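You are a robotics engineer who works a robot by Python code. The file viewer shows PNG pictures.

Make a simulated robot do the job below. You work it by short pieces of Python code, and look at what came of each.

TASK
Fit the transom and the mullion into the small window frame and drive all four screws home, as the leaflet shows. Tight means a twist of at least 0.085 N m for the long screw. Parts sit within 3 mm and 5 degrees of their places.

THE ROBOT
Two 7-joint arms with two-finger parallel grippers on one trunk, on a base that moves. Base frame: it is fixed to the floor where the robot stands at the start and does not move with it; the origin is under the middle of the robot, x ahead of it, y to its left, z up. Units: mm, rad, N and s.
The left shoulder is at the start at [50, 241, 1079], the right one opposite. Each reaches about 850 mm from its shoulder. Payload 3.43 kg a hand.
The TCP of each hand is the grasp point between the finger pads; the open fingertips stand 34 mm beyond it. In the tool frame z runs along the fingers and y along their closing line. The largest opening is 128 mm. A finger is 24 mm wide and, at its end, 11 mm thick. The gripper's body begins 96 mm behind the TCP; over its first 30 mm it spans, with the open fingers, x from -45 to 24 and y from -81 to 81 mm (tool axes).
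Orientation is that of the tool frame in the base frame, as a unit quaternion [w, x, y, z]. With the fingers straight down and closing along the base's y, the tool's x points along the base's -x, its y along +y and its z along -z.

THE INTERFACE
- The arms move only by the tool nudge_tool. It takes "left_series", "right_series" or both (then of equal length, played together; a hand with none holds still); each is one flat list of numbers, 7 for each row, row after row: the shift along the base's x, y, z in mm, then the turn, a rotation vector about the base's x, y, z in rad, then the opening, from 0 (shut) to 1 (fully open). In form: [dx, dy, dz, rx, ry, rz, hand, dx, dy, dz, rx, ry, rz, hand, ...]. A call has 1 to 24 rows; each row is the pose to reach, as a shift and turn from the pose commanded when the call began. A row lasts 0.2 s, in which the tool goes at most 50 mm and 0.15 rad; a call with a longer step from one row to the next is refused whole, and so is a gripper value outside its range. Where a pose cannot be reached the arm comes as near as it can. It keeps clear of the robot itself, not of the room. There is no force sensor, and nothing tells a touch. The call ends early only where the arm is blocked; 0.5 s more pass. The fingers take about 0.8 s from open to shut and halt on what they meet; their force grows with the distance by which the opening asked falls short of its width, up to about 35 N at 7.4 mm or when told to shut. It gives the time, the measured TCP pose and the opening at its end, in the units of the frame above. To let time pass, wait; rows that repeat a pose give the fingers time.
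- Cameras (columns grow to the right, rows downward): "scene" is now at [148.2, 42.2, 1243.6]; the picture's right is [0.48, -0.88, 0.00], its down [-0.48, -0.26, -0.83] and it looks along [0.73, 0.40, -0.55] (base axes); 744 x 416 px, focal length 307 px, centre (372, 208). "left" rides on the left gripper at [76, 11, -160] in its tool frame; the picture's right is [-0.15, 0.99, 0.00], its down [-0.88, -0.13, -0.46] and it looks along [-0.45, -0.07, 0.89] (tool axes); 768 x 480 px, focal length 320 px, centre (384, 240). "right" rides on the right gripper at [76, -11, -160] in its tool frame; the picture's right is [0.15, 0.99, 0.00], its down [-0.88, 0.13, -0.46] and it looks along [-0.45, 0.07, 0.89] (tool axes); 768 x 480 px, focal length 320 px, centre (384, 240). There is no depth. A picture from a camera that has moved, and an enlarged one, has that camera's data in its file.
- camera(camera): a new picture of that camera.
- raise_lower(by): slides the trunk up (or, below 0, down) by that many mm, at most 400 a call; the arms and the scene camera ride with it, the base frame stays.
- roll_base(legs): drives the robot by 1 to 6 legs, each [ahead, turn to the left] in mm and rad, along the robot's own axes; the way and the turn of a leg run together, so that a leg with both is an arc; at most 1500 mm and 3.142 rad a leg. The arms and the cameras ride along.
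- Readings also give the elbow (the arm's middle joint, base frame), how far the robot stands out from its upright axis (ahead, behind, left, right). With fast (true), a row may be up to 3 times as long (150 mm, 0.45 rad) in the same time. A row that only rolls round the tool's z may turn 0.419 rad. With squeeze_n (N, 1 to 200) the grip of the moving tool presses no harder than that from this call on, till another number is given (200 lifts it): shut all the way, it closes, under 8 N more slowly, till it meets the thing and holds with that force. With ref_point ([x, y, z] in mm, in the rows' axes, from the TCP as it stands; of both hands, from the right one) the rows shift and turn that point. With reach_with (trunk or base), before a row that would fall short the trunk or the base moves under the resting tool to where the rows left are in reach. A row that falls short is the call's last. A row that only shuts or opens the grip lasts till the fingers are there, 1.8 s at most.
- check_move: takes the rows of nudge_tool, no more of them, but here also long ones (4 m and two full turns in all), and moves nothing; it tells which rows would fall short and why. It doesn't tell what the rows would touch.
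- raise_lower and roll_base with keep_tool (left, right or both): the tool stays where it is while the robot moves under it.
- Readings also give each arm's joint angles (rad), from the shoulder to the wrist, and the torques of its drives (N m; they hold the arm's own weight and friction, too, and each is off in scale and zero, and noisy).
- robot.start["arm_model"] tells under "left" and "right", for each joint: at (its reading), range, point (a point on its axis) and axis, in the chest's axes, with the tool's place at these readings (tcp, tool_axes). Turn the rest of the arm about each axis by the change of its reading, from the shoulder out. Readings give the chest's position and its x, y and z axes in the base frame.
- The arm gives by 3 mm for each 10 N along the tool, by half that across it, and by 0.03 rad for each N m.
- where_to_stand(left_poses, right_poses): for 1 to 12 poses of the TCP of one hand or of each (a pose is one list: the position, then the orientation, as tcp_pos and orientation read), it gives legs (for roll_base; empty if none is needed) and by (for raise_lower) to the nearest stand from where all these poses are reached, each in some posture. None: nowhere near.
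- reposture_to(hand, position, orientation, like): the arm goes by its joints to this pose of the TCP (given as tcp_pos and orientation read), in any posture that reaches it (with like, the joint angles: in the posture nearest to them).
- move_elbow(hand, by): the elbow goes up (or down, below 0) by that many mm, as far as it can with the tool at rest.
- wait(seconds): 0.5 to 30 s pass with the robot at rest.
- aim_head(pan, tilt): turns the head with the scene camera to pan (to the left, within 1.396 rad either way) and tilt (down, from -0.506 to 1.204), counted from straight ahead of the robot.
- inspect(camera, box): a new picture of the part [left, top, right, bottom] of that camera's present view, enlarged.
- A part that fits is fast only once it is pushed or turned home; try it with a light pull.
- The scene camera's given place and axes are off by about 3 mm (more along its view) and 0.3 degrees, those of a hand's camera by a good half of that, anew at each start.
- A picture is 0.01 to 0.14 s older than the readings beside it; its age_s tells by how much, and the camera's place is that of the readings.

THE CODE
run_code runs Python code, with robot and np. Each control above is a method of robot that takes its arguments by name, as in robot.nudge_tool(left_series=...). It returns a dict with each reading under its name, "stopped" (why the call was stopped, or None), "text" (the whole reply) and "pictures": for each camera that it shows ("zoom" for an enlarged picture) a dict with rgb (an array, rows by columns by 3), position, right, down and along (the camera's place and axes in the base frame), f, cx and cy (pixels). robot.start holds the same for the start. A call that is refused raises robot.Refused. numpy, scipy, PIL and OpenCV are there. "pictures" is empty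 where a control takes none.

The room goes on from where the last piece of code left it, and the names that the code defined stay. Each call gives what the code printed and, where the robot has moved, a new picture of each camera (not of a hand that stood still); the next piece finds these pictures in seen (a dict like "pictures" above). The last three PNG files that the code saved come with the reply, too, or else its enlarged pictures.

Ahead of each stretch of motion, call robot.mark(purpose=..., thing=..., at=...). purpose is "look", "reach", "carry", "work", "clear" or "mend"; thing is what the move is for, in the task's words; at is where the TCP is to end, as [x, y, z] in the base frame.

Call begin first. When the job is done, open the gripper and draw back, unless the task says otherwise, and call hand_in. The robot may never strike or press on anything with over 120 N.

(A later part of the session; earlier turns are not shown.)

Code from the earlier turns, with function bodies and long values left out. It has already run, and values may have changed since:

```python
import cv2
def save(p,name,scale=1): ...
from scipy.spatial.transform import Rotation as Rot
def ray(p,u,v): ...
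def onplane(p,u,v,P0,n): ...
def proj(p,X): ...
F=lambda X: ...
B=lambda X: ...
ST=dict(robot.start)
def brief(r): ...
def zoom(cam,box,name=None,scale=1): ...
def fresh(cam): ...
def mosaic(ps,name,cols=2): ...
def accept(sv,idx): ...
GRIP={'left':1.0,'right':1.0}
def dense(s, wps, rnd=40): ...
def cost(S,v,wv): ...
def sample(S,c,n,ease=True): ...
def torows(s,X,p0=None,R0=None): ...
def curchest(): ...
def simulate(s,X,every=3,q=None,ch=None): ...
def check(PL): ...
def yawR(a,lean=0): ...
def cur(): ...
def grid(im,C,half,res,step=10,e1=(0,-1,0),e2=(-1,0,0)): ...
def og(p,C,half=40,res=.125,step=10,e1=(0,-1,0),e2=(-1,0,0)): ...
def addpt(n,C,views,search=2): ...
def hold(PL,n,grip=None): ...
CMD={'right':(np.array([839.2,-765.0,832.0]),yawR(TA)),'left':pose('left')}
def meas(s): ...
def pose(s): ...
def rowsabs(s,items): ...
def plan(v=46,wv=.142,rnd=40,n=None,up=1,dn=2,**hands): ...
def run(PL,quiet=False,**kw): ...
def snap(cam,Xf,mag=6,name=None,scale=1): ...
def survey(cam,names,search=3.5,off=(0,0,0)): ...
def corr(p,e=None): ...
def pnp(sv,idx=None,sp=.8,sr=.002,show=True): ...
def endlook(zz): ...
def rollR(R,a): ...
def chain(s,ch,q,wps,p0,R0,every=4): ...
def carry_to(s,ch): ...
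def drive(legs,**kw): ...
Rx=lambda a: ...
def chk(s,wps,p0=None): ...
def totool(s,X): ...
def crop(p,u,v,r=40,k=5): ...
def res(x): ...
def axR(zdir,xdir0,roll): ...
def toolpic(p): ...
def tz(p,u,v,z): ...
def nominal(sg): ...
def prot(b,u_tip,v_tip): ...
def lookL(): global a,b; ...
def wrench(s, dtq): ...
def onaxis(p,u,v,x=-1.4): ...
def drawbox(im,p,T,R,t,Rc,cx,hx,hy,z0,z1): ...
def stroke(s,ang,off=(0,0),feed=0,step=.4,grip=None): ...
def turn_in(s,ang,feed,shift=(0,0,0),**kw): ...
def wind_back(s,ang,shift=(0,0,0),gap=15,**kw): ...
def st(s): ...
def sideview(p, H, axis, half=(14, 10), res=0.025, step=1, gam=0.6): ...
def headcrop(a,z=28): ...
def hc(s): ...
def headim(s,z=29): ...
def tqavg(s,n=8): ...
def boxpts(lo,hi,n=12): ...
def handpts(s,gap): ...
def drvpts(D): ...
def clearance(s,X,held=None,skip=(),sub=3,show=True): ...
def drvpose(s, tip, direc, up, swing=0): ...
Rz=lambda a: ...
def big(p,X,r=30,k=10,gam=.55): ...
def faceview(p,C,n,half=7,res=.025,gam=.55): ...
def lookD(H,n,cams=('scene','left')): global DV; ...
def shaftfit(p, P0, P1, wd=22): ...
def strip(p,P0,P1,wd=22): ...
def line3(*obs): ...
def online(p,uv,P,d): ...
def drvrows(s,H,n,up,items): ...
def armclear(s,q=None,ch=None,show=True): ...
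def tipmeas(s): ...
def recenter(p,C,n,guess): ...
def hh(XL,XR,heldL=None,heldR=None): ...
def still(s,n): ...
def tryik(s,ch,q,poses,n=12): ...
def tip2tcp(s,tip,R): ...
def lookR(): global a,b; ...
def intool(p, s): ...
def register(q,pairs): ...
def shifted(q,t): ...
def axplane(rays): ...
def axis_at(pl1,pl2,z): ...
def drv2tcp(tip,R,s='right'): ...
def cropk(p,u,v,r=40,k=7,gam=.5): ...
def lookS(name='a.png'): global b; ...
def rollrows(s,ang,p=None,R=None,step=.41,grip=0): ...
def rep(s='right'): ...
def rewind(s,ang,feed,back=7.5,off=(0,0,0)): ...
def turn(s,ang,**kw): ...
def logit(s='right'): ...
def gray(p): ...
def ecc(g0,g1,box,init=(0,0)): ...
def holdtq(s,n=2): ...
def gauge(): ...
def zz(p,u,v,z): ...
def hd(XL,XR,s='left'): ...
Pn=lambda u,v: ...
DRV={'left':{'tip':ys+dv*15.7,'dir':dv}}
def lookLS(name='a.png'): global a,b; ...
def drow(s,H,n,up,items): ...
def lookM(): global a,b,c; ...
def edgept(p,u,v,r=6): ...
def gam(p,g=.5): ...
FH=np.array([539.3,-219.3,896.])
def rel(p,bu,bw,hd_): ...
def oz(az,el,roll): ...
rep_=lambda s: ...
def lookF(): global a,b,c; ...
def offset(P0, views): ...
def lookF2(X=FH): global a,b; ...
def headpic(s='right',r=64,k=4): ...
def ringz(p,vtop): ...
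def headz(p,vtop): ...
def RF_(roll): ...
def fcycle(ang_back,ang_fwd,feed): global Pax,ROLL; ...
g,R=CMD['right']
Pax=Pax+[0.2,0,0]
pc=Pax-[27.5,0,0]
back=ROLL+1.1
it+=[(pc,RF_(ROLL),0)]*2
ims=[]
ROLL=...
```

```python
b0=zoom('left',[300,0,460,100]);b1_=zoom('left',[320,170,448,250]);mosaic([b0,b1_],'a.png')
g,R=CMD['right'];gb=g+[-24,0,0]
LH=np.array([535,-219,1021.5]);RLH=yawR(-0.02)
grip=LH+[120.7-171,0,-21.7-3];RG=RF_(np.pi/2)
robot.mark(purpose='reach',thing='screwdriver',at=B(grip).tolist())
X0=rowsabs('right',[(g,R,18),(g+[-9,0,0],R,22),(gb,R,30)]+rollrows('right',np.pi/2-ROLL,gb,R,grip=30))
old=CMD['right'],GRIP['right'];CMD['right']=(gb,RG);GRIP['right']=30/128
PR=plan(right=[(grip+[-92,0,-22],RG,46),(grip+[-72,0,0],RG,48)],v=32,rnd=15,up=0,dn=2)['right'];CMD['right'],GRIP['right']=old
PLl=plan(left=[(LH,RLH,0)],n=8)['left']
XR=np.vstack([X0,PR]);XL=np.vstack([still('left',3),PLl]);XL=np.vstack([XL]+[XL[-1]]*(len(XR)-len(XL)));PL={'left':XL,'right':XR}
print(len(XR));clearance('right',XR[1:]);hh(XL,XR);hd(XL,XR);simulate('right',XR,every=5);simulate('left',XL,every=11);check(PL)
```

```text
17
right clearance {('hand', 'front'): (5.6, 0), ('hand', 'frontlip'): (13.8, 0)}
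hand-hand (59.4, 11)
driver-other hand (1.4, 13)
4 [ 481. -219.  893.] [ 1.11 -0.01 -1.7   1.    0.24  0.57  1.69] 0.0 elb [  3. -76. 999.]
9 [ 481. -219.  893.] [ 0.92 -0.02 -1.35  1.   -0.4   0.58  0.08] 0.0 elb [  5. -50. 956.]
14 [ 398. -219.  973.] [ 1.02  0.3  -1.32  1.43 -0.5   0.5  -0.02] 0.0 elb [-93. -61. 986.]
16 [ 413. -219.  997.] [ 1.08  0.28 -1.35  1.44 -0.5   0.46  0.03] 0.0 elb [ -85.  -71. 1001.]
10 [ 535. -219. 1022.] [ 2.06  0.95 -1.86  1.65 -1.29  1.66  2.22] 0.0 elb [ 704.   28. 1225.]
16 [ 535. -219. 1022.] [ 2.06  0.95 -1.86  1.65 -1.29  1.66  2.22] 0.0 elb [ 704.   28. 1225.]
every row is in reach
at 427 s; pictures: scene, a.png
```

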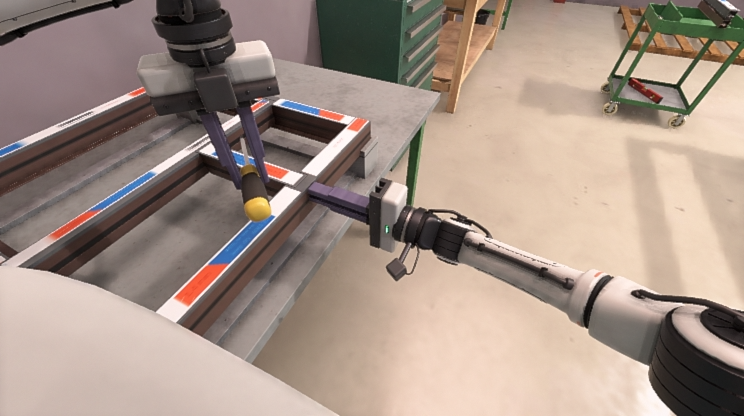

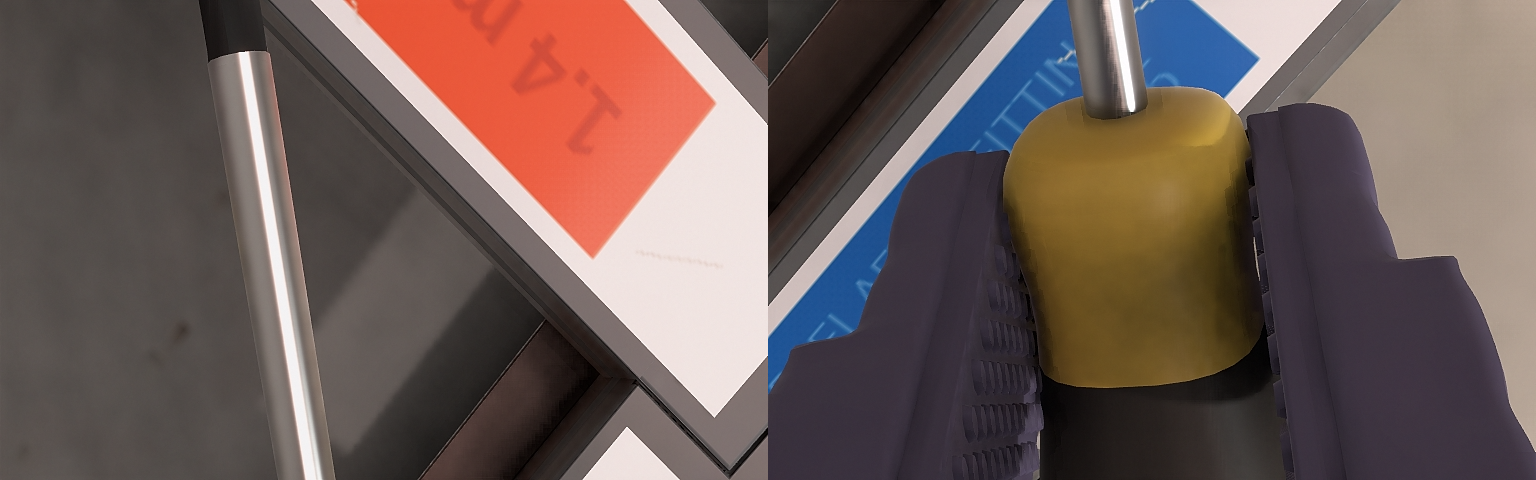

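```python
def drvpts(D):
    L=np.concatenate([np.arange(0,100,5.),np.arange(100,193,4.)]);rad=np.where(L<100,3,np.where(L<128,15,18.5));return D['tip']-L[:,None]*D['dir'],rad
old=CMD['right'],GRIP['right'];CMD['right']=(gb,RG);GRIP['right']=30/128
PR=plan(right=[(grip+[-88,0,-72],RG,40),(grip+[-95,0,-15],RG,46),(grip+[-76,0,0],RG,48)],v=36,rnd=15,up=0,dn=2)['right'];CMD['right'],GRIP['right']=old
XR=np.vstack([X0,PR]);XL=np.vstack([still('left',3),PLl]);XL=np.vstack([XL]+[XL[-1]]*(len(XR)-len(XL)));PL={'left':XL,'right':XR}
print(len(XR),XR[11:,:3].round(0));hh(XL,XR);hd(XL[:-1],XR[:-1]);check(PL)
r=run(PL);ROLL=np.pi/2
TL,RLm=meas('left');tipD=tipmeas('left');dirD=F(RLm@DRV['left']['dir'])
b=snap('scene',tipD-dirD*195,6,'b.png');b2=snap('scene',tipD-dirD*45,6,'c.png');a=snap('right',tipD-dirD*130,5,'a.png')
```

```text
17 [[ 450. -219.  904.]
 [ 419. -219.  916.]
 [ 395. -219.  937.]
 [ 391. -219.  970.]
 [ 400. -219.  990.]
 [ 409. -219.  997.]]
hand-hand (70.2, 9)
driver-other hand (17.1, 15)
every row is in reach
t 431.2 stopped None base [220.58 250.48  -1.57] chest z 1140.8 out [570.0, 280.0, 550.0, 377.0]
left tcp [ 535.65 -220.48 1021.9 ] z [0.002, 0.002, -1.0] x [1.0, -0.026, 0.002] gap 23.5 elb [ 702.99   26.32 1224.2 ]
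   q [2.028, 0.953, -1.831, 1.642, -1.302, 1.672, 2.21] tq [11.82, -2.78, 5.89, -1.35, 0.03, 0.02, -0.03]
right tcp [ 405.73 -218.53  996.5 ] z [1.0, 0.001, 0.001] x [0.001, -1.0, -0.001] gap 47.2 elb [ -89.02  -68.37 1000.4 ]
   q [1.072, 0.288, -1.337, 1.454, -0.51, 0.464, 0.033] tq [13.99, -0.07, 7.55, 2.98, 0.45, 0.01, -0.19]
  > left joints allow a turn about the tool's z of: [5.236, -0.698]
  > right joints allow a turn about the tool's z of: [4.014, -3.491]
left meas-cmd [ 0.65 -1.48  0.4 ] [ 1.68 -2.28 -6.24]
right meas-cmd [-2.97  0.47 -0.3 ] [ 0.85 -1.13  1.19]
at 431 s; pictures: scene, right, left, b.png, c.png, a.png
```

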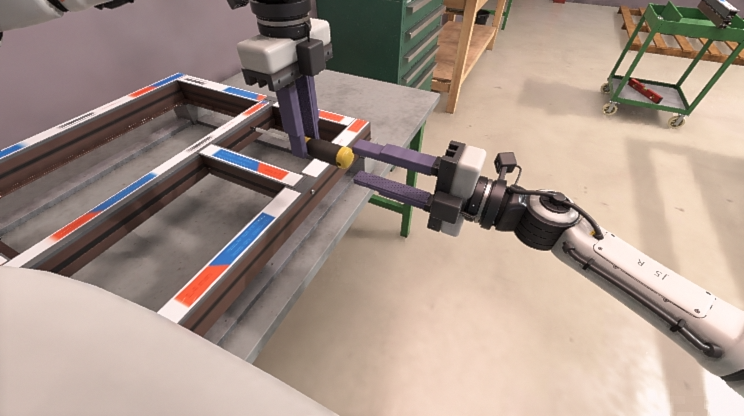

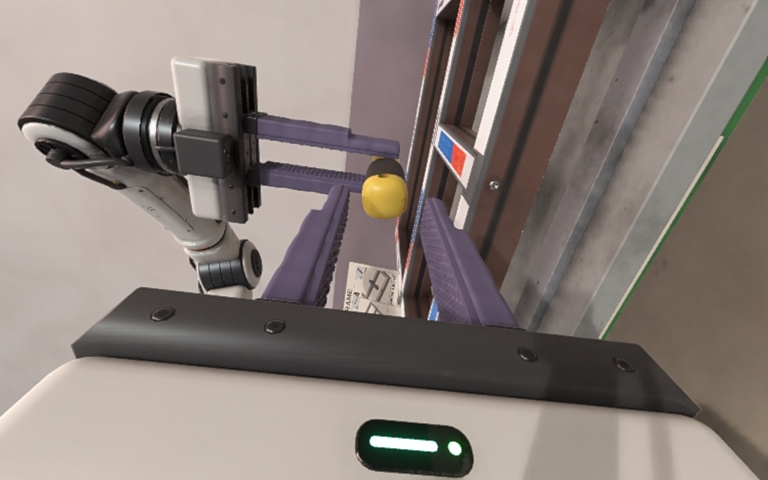

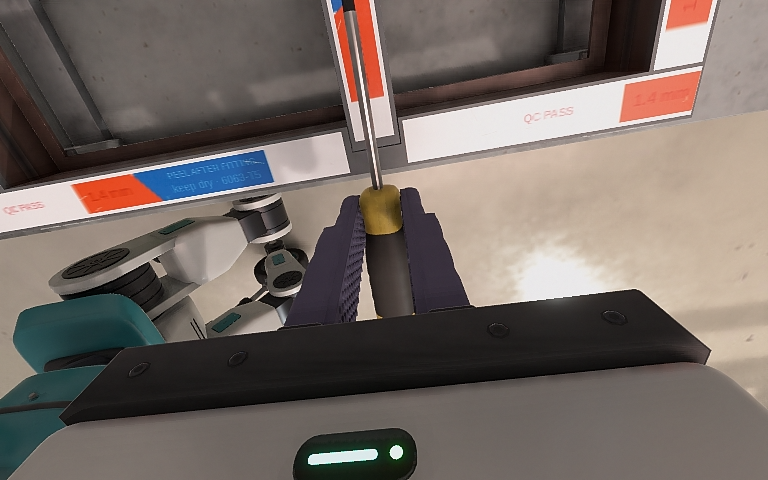

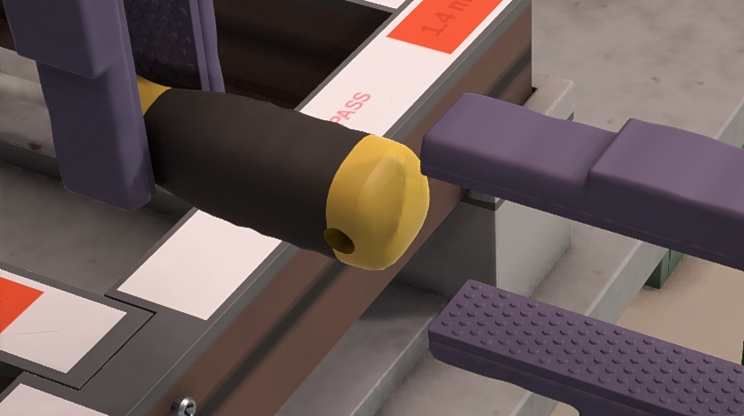

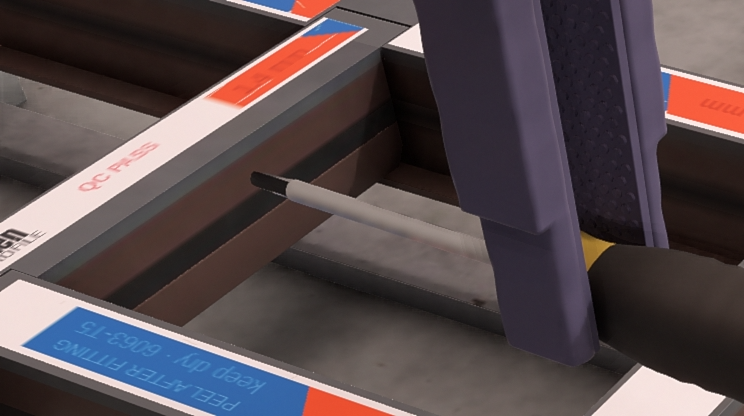

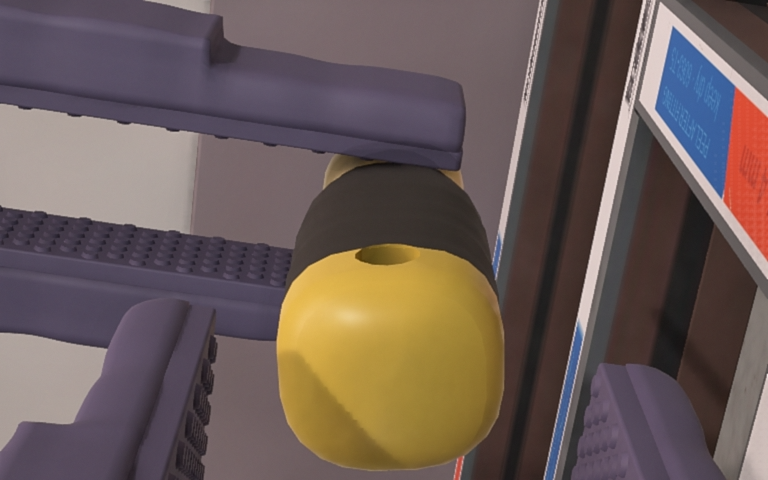

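```python
g2=(ST['right_finger_gap']+1.6)/2
qb=register(intool(b,'right'),[([11.94,g2,31],(470,280)),([-11.94,g2,31],(429,325)),([-11.94,-g2,31],(422,167))])
t=qb['position']-intool(b,'right')['position'];qb2=shifted(intool(b2,'right'),t)
pl1=axplane([ray(qb,280,173.5),ray(qb2,290,189.5),ray(qb2,400,224),ray(qb2,251,178)])
qa=toolpic(a);pl2=axplane([ray(qa,391,360),ray(qa,394.5,185)])
for z in(50,80,150,245): print(axis_at(pl1,pl2,z))
print('tip',onplane(qb2,251,178,[0,axis_at(pl1,pl2,245)[1],0],np.array([0,1.,0])))
T,R=meas('right');print('by readings: tip',R.T@B(tipD-T),'dir',R.T@B(dirD))
print('L cam dir',tz(b0,238,55,21.7),tz(b1_,346,110,21.7))
save(np.hstack([cropk(b,280,173,100,4,.6),cropk(b2,340,205,100,4,.6)]),'a.png')
```

```text
reg [ 5.26  7.54 -1.22] [ 1.6 -5.2 -0.2  2.2 -1.2  2.6]
plane res mrad [ 0.15 -0.07 -0.49  0.41]
plane res mrad [0. 0.]
[-0.89 -0.48 50.  ]
[-0.08 -0.32 80.  ]
[  1.81   0.07 150.  ]
[  4.37   0.6  245.  ]
tip [  3.93   0.6  241.34]
by readings: tip [  7.1   -3.69 250.64] dir [ 0.05 -0.    1.  ]
L cam dir [104.44   0.2   21.7 ] [17.43 -0.37 21.7 ]
at 431 s; pictures: a.png
```

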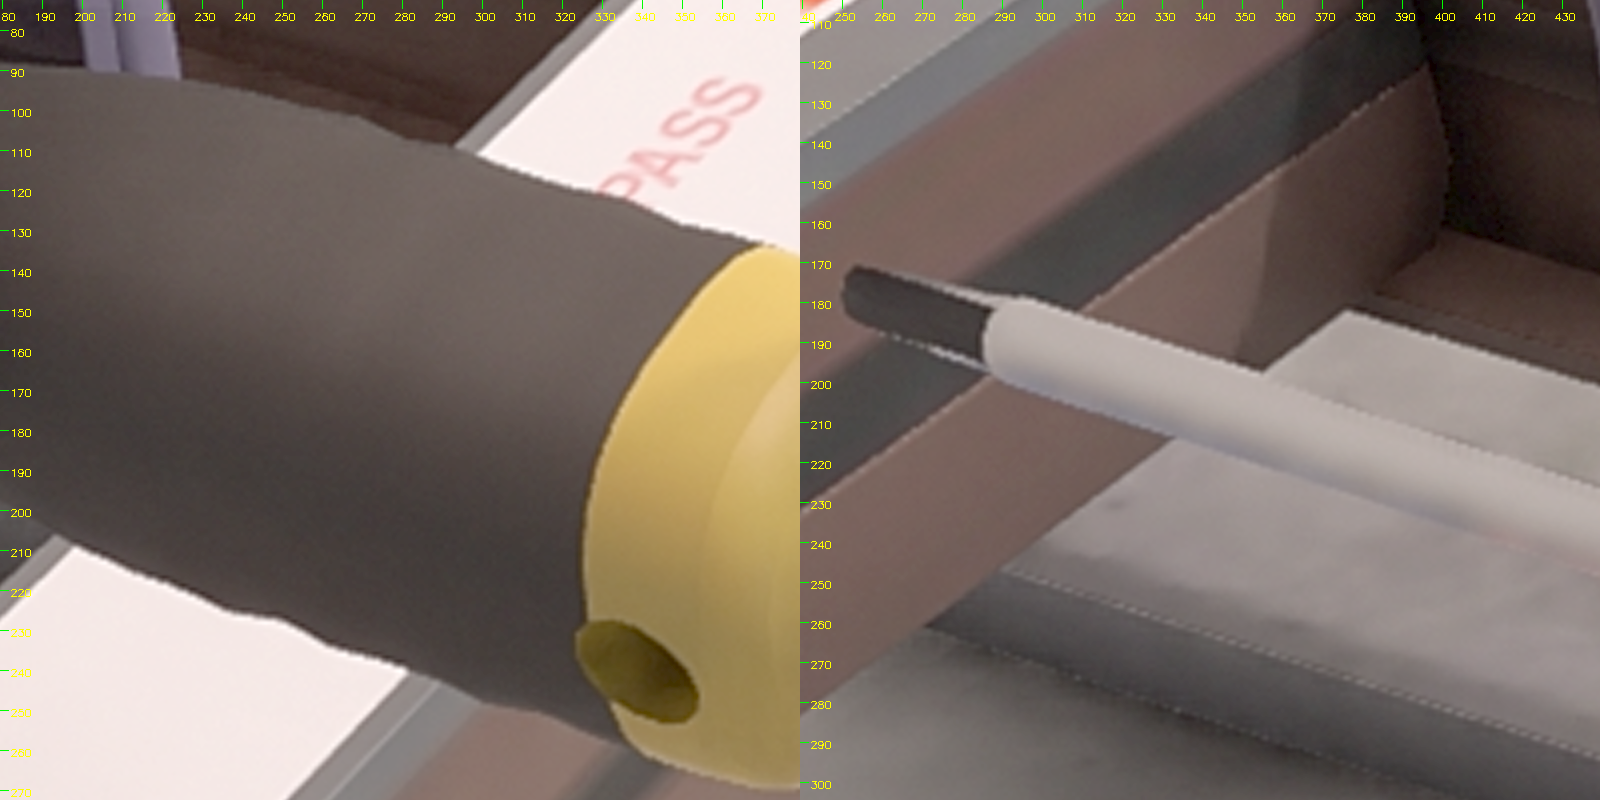

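```python
p,R=CMD['right']
Rg=R@Rot.from_rotvec([0,0.031,0]).as_matrix()
pg=p+F(R@np.array([0.0,-0.5,70]));dz=F(Rg[:,2])
X=rowsabs('right',[(pg-dz*d,Rg,g_) for d,g_ in((57,48),(37,46),(17,44),(4,44),(0,44))]);hh(still('left',len(X)),X)
r=run({'right':X},quiet=True);rep_('right')
c=zoom('left',[290,170,490,330],'c.png');a=snap('right',tipD-dirD*150,3,'a.png');b=snap('scene',tipD-dirD*160,6,'b.png')
```

```text
hand-hand (13.2, 4)
right [ 476.4 -218.4  999.2] [1.093, 0.089, -1.367, 1.312, -0.532, 0.361, 0.038] [ -27.  -81. 1002.] 44.7
at 433 s; pictures: scene, right, c.png, a.png, b.png
```

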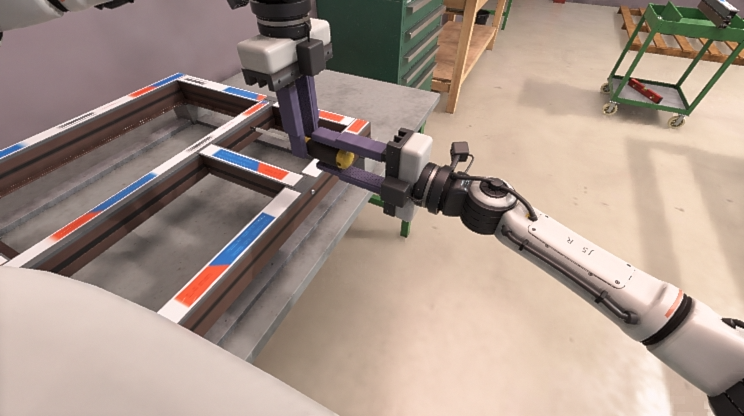

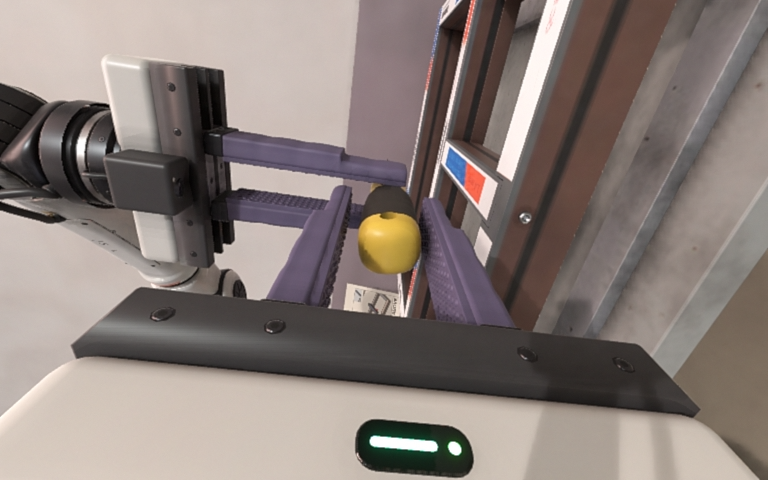

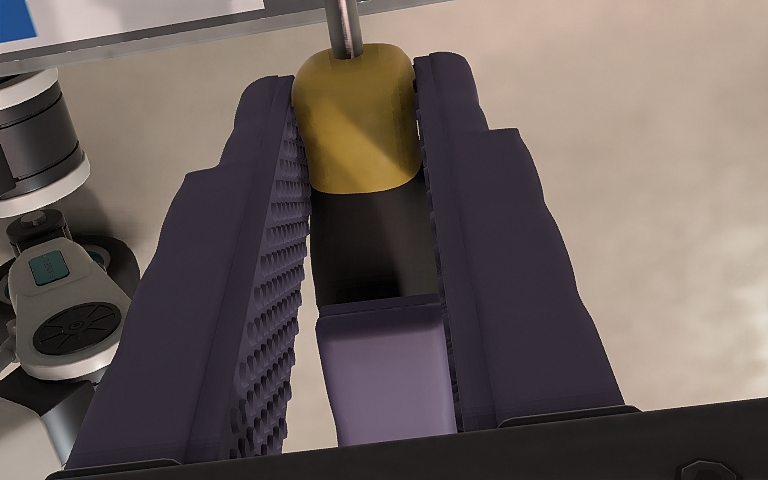

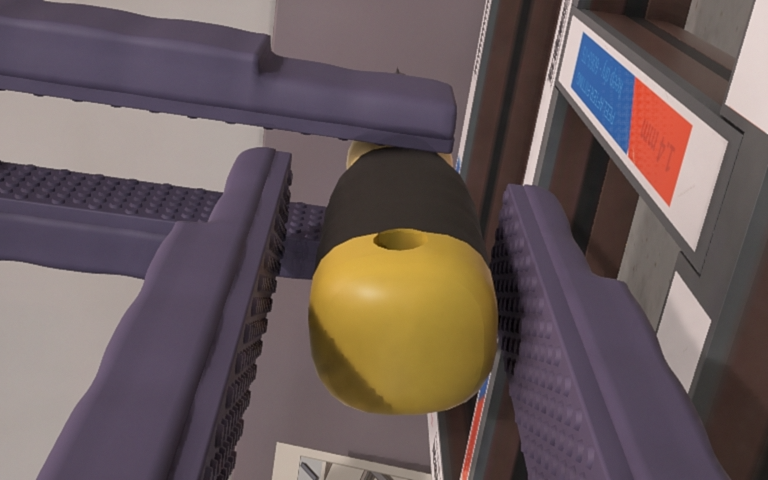

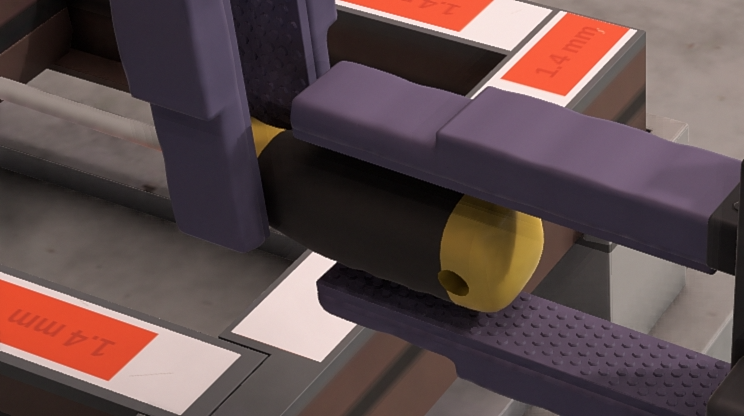

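```python
pr=fresh('right');pl=fresh('left');ps=fresh('scene')
save(pr,'a.png',1.5);save(pl,'b.png',1.5)
s=snap('scene',np.array([520,-219,1000.]),3,'c.png')
print(meas('right'),meas('left'))
```

```text
(array([ 476.36, -218.45,  999.2 ]), array([[ 0.25,  0.  ,  0.97],
       [-0.97,  0.  ,  0.25],
       [-0.  , -1.  ,  0.01]])) (array([ 535.74, -220.5 , 1021.8 ]), array([[ 0.97,  0.25,  0.  ],
       [ 0.25, -0.97,  0.  ],
       [ 0.  , -0.  , -1.  ]]))
at 433 s; pictures: a.png, b.png, c.png
```

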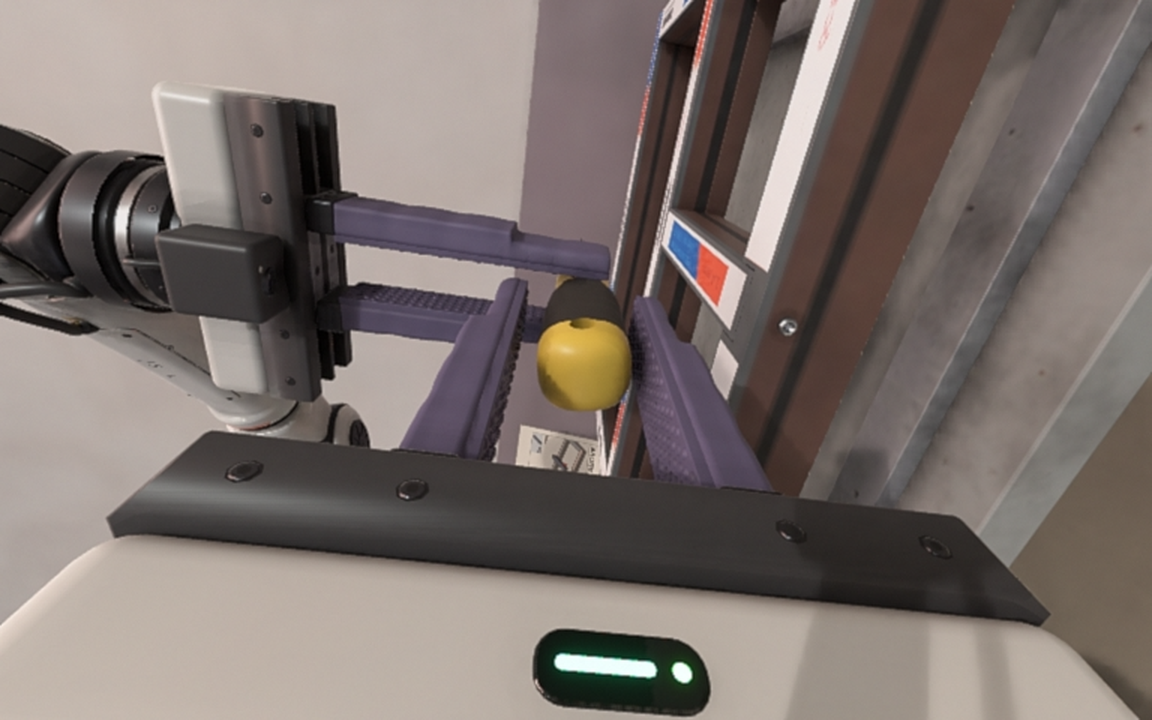

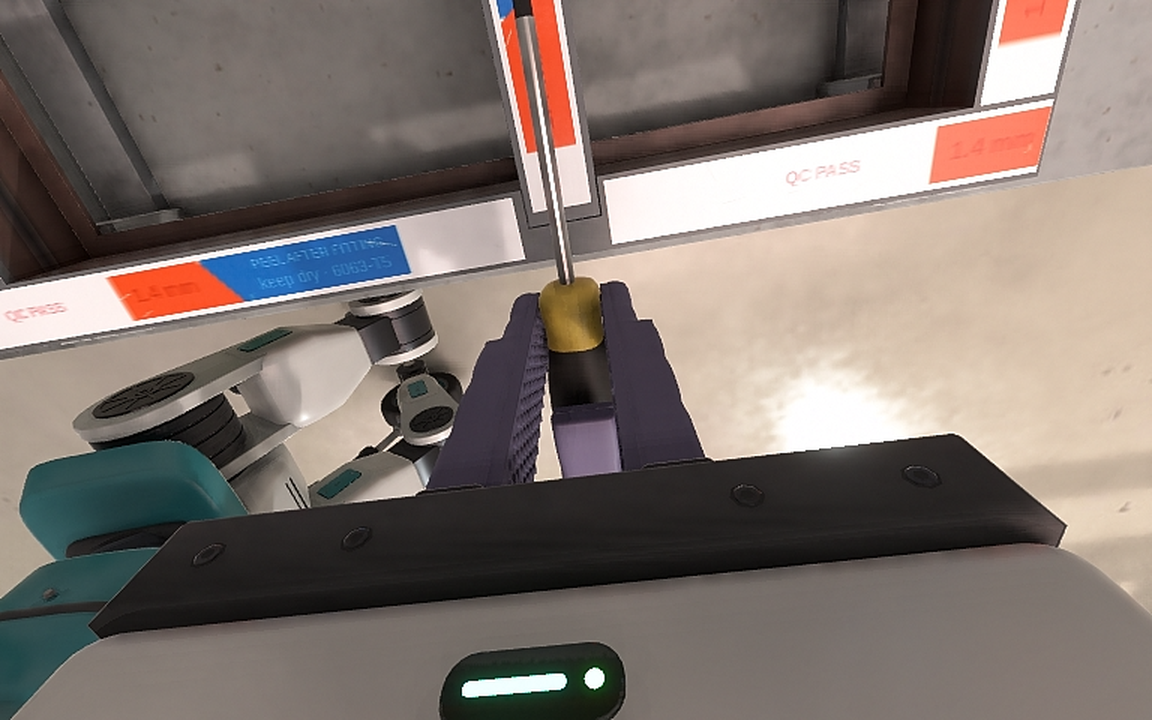

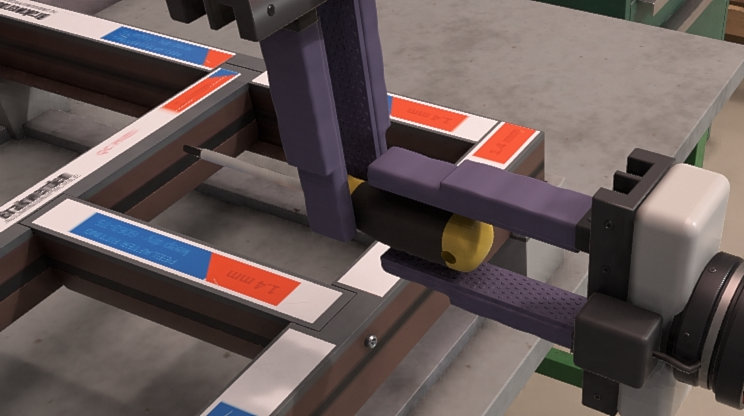

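```python
a=zoom('right',[320,160,470,290]);save(a,'a.png')
b=snap('scene',np.array([500,-219,1000.]),6,'b.png')
q=toolpic(a)
im=np.array(a['rgb']).copy()
for z in (-10,0,10,20,30,45,60,75):
    for x,y in ((0,0),(0,16.5),(0,-16.5)):
        u,v=proj(q,np.array([x,y,z],float));cv2.circle(im,(int(u),int(v)),2,(0,255,0) if z!=0 else (255,0,0),-1)
g=ST['right_finger_gap']/2
for x in(-12,12):
  for y in(-g,g):
    u,v=proj(q,np.array([x,y,31.]));cv2.circle(im,(int(u),int(v)),2,(0,255,255),-1)
from PIL import Image
Image.fromarray(im).resize((im.shape[1]*2,im.shape[0]*2),Image.BICUBIC).save('a.png');print(im.shape)
```

```text
(480, 768, 3)
at 433 s; pictures: b.png, a.png
```

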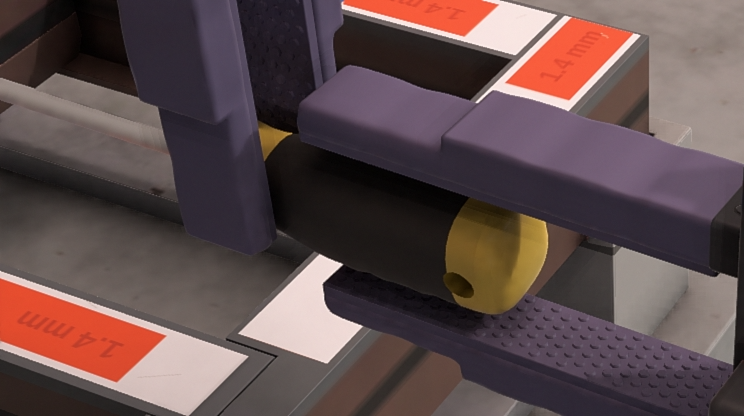

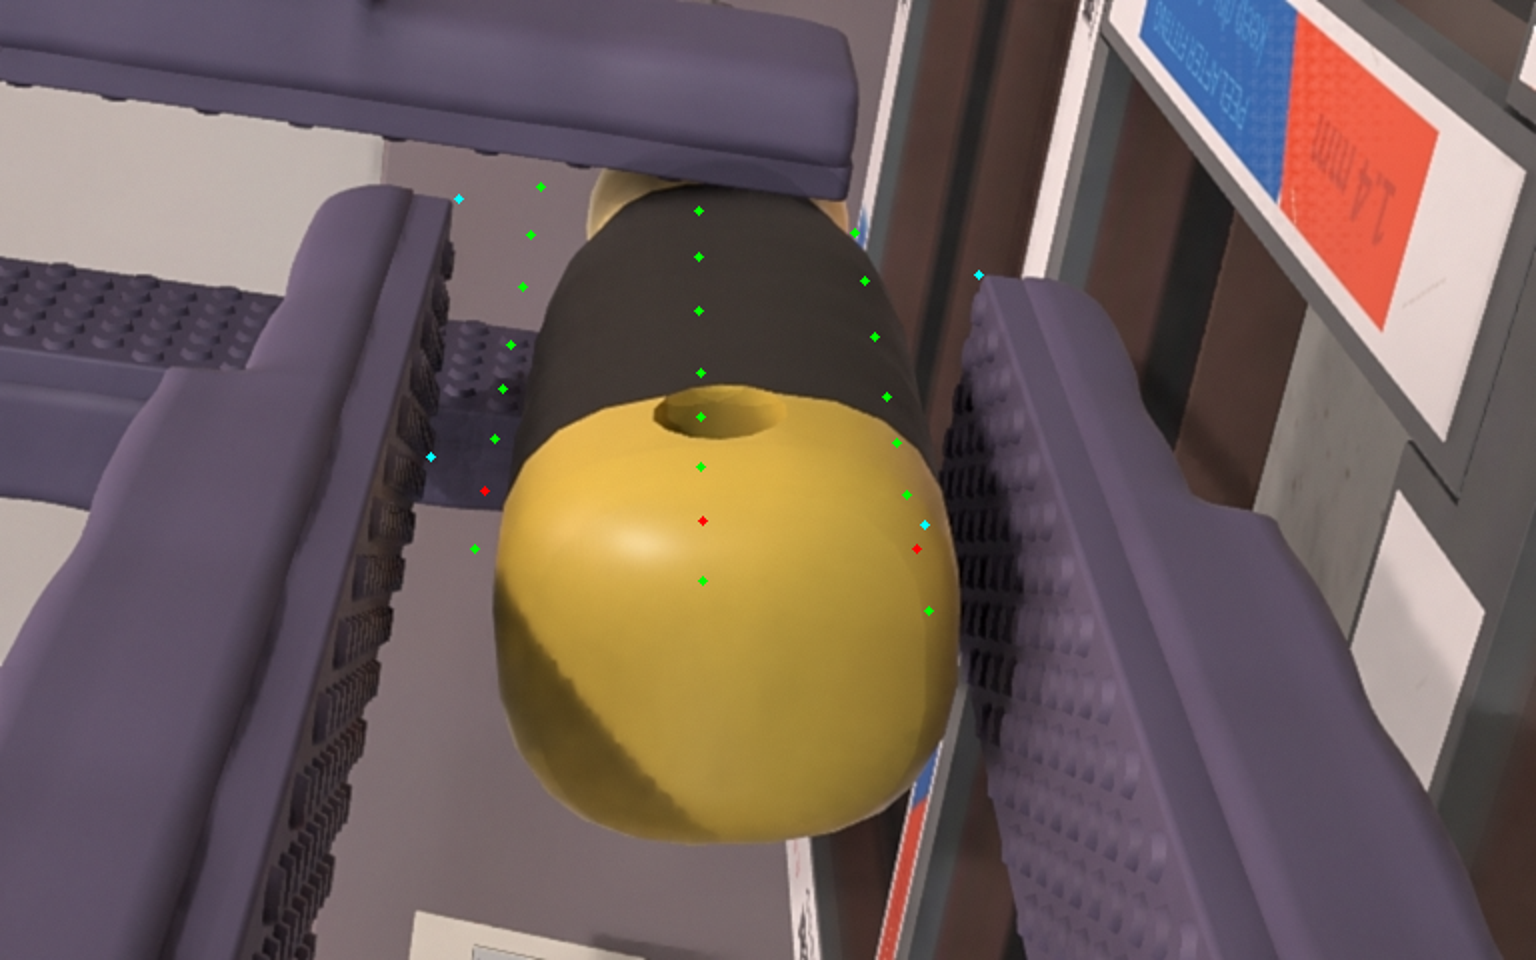

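```python
c=zoom('left',[340,170,440,330]);
q=toolpic(c);im=np.array(c['rgb']).copy()
for x in (30,20,10,0,-10,-20,-30,-40,-50):
    for y,z,col in ((0,21.7,(0,255,0)),(12,-13.5,(0,255,255)),(-12,-13.5,(0,255,255))):
        u,v=proj(q,np.array([x,y,z],float));cv2.circle(im,(int(u),int(v)),1,col if x!=-30 else (255,0,0),-1)
im=im[:,234:534]
Image.fromarray(np.clip(255*(im/255.)**.7,0,255).astype(np.uint8)).resize((im.shape[1]*2,im.shape[0]*2),Image.BICUBIC).save('a.png');print(im.shape)
```

```text
(480, 300, 3)
at 433 s; pictures: a.png
```

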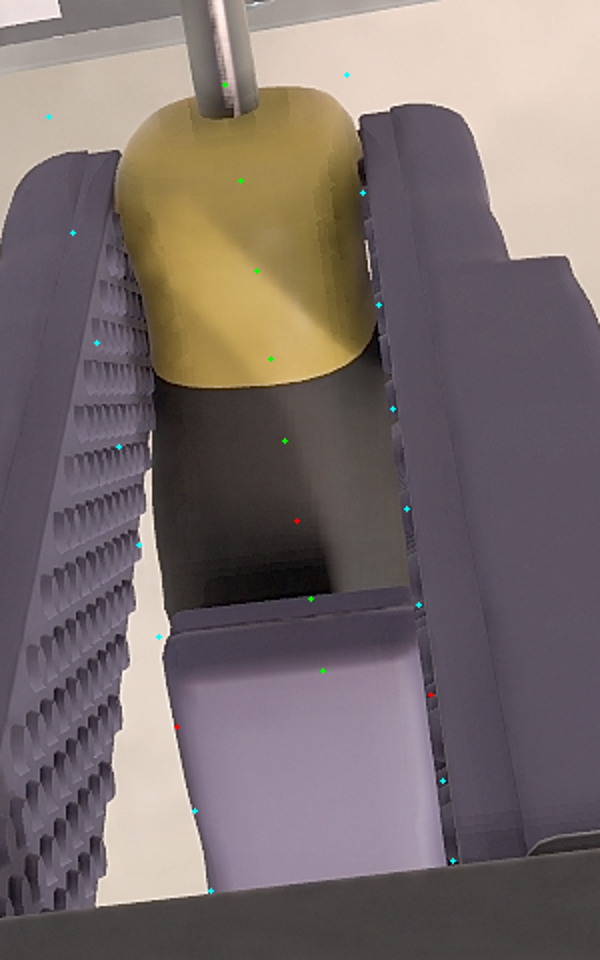

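```python
p,R=CMD['right'];p2=p+[2,0,-1.8]
robot.mark(purpose='reach',thing='screwdriver',at=B(p2).tolist())
r=run({'right':rowsabs('right',[(p2,R,38),(p2,R,0),(p2,R,0),(p2,R,0)])});rep_('right')
print(ST['right_finger_gap'],ST['left_finger_gap'])
b=snap('scene',np.array([540,-219,1000.]),4,'b.png')
```

```text
t 433.9 stopped None base [220.71 250.55  -1.57] chest z 1140.8 out [564.0, 280.0, 550.0, 311.0]
left tcp [ 535.96 -220.46 1021.7 ] z [0.005, 0.003, -1.0] x [1.0, -0.024, 0.004] gap 23.5 elb [ 702.99   26.32 1224.2 ]
   q [2.028, 0.953, -1.831, 1.642, -1.304, 1.674, 2.211] tq [12.07, -3.54, 6.31, -1.33, 0.2, -0.11, -0.03]
right tcp [ 477.72 -219.15  996.9 ] z [0.999, -0.037, 0.007] x [-0.037, -0.999, -0.002] gap 32.8 elb [-22.89 -79.47 999.7 ]
   q [1.086, 0.082, -1.363, 1.304, -0.532, 0.367, 0.031] tq [14.14, -0.98, 6.67, 2.91, 0.33, -0.09, -0.13]
  > right joints allow a turn about the tool's z of: [4.014, -3.491]
right meas-cmd [-2.98 -0.15  1.4 ] [ 1.87 -7.38 -6.27]
right [ 477.7 -219.2  996.9] [1.086, 0.082, -1.363, 1.304, -0.532, 0.367, 0.031] [ -23.  -79. 1000.] 32.8
32.8 23.5
at 434 s; pictures: scene, right, b.png
```

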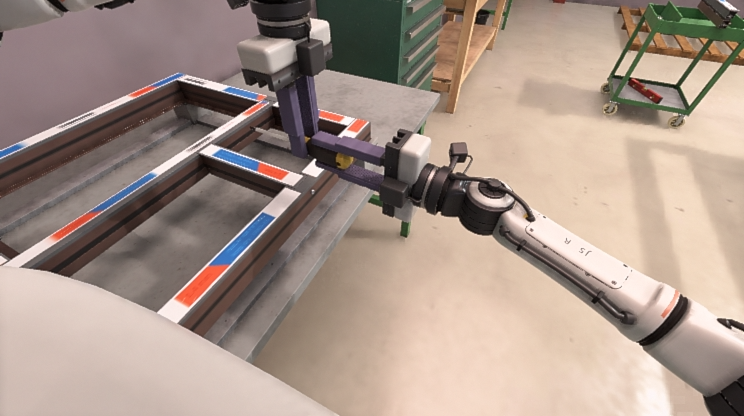

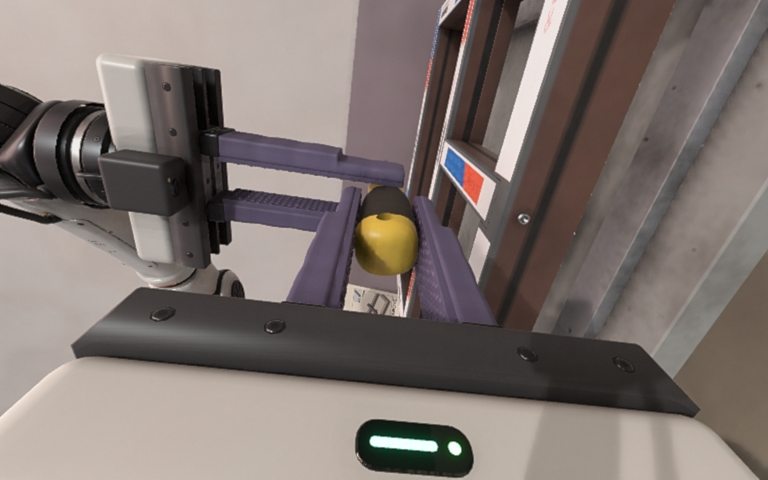

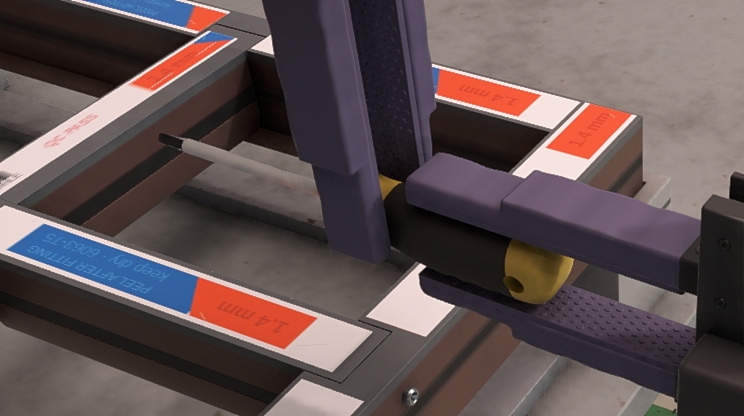

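```python
DRV_L=DRV['left'];DRV['right']={'tip':np.array([0,0,177.]),'dir':np.array([0,0,1.])};AXD=np.array([1.,0,0])
PL=plan(v=40,rnd=25,right=[([440,-219,975],RF_(np.radians(75)),0),([345,-219,938],RF_(np.radians(15)),0),([342,-219.1,893.5],RF_(0),0)])
print(len(PL['right']));simulate('right',PL['right'],2);clearance('right',PL['right'],held=drvpts(DRV['right']))
XL=rowsabs('left',[(None,None,52)]*len(PL['right']));hh(XL,PL['right']);hd(XL,PL['right'],'right')
check(PL)
```

```text
13
1 [ 449. -219.  980.] [ 1.02  0.15 -1.31  1.33 -0.61  0.46 -0.16] 0.0 elb [-47. -67. 984.]
3 [ 420. -219.  967.] [ 0.95  0.22 -1.23  1.37 -0.69  0.53 -0.4 ] 0.0 elb [-67. -54. 968.]
5 [ 396. -219.  958.] [ 0.88  0.27 -1.16  1.41 -0.76  0.58 -0.65] 0.0 elb [-83. -41. 954.]
7 [ 371. -219.  948.] [ 0.82  0.31 -1.08  1.44 -0.82  0.65 -0.91] 0.0 elb [-96. -26. 941.]
9 [ 347. -219.  937.] [ 0.75  0.34 -1.01  1.45 -0.87  0.72 -1.19] 0.0 elb [-106.  -11.  929.]
11 [ 343. -219.  901.] [ 0.67  0.3  -0.94  1.37 -0.9   0.79 -1.5 ] 0.0 elb [-95.   4. 911.]
12 [ 342. -219.  894.] [ 0.65  0.29 -0.93  1.35 -0.91  0.81 -1.56] 0.0 elb [-92.   7. 908.]
right clearance {('held', 'front'): (15.8, 11)}
hand-hand (25.4, 0)
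driver-other hand (6.4, 0)
every row is in reach
at 434 s; pictures: scene
```

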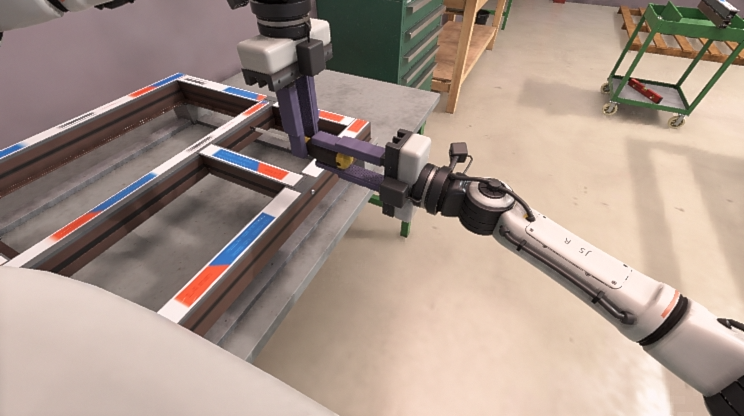

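```python
a0=snap('scene',np.array([600,-219,1000.]),5)
robot.mark(purpose='clear',thing='screwdriver',at=B(CMD['left'][0]).tolist())
r=run({'left':rowsabs('left',[(None,None,52)])},quiet=True);rep_('left');rep_('right')
a1=snap('scene',np.array([600,-219,1000.]),5)
mosaic([a0,a1],'a.png',1)
```

```text
left [ 535.6 -220.9 1022.1] [2.028, 0.951, -1.831, 1.641, -1.302, 1.674, 2.211] [ 703.   26. 1224.] 51.6
right [ 479.7 -217.8  996. ] [1.089, 0.082, -1.367, 1.302, -0.534, 0.365, 0.035] [ -25.  -77. 1003.] 32.8
at 435 s; pictures: scene, left, a.png
```

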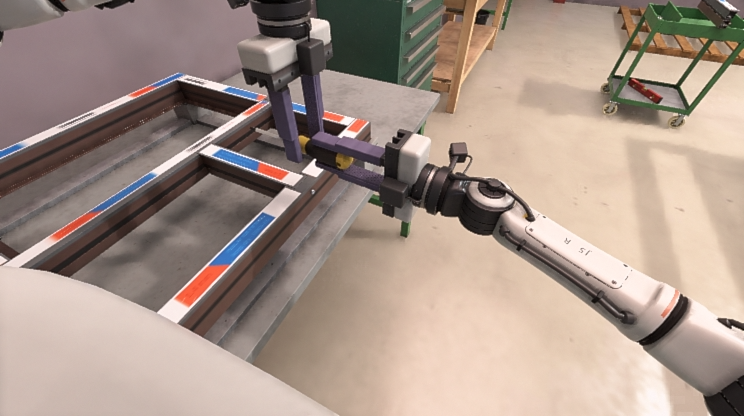

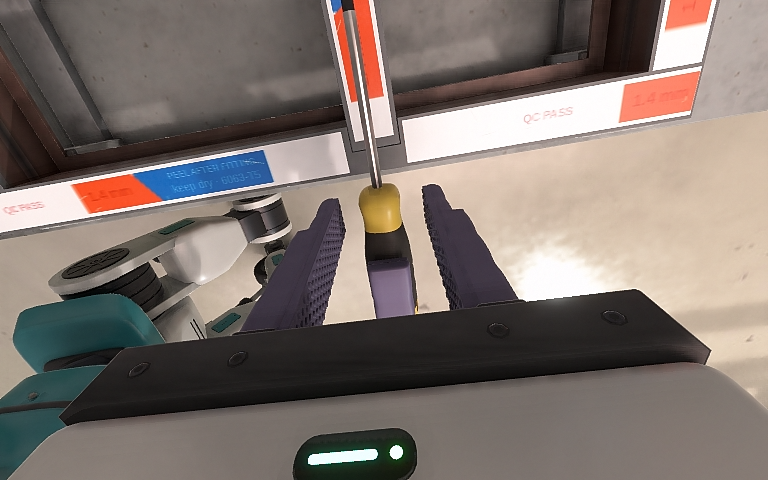

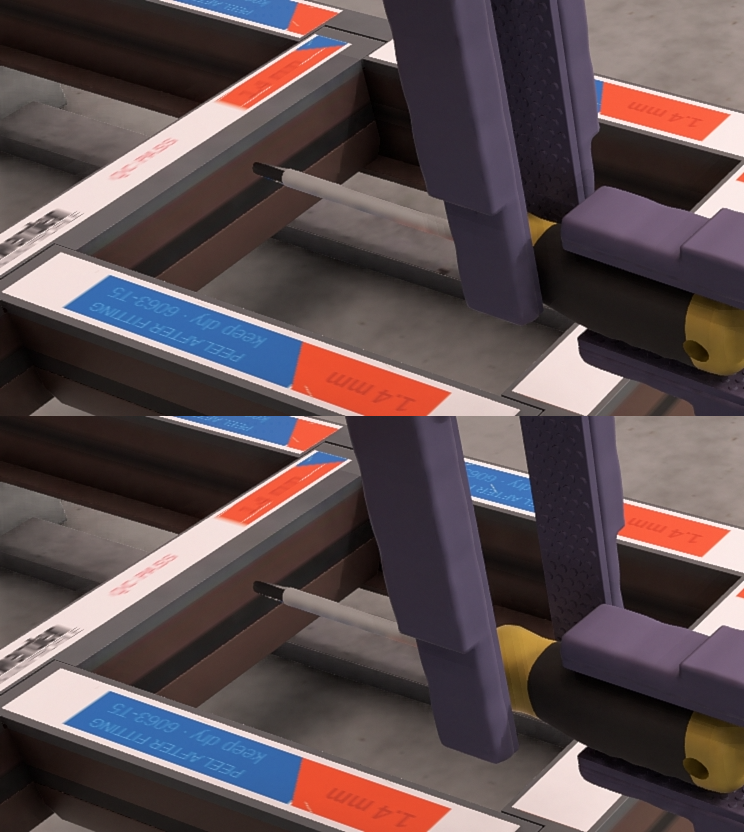

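```python
a=zoom('right',[320,110,448,190]);c=zoom('left',[300,0,428,80])
qa=toolpic(a);print(proj(qa,np.array([0,0,177.])))
T,R=meas('right');X0=T+F(R@np.array([0,0,177.]));print(X0,proj(corr(a1),B(X0)),proj(corr(c),B(X0)))
mosaic([cropk(a,*proj(qa,np.array([0,0,177.])),120,3,.7),cropk(c,*proj(corr(c),B(X0))+[0,100],120,3,.7),cropk(a1,*proj(corr(a1),B(X0)),40,9,.7)],'a.png')
```

```text
[390.91 288.81]
[ 656.54 -224.24  996.75] [255.53 170.  ] [ 259.29 -188.64]
at 435 s; pictures: a.png
```

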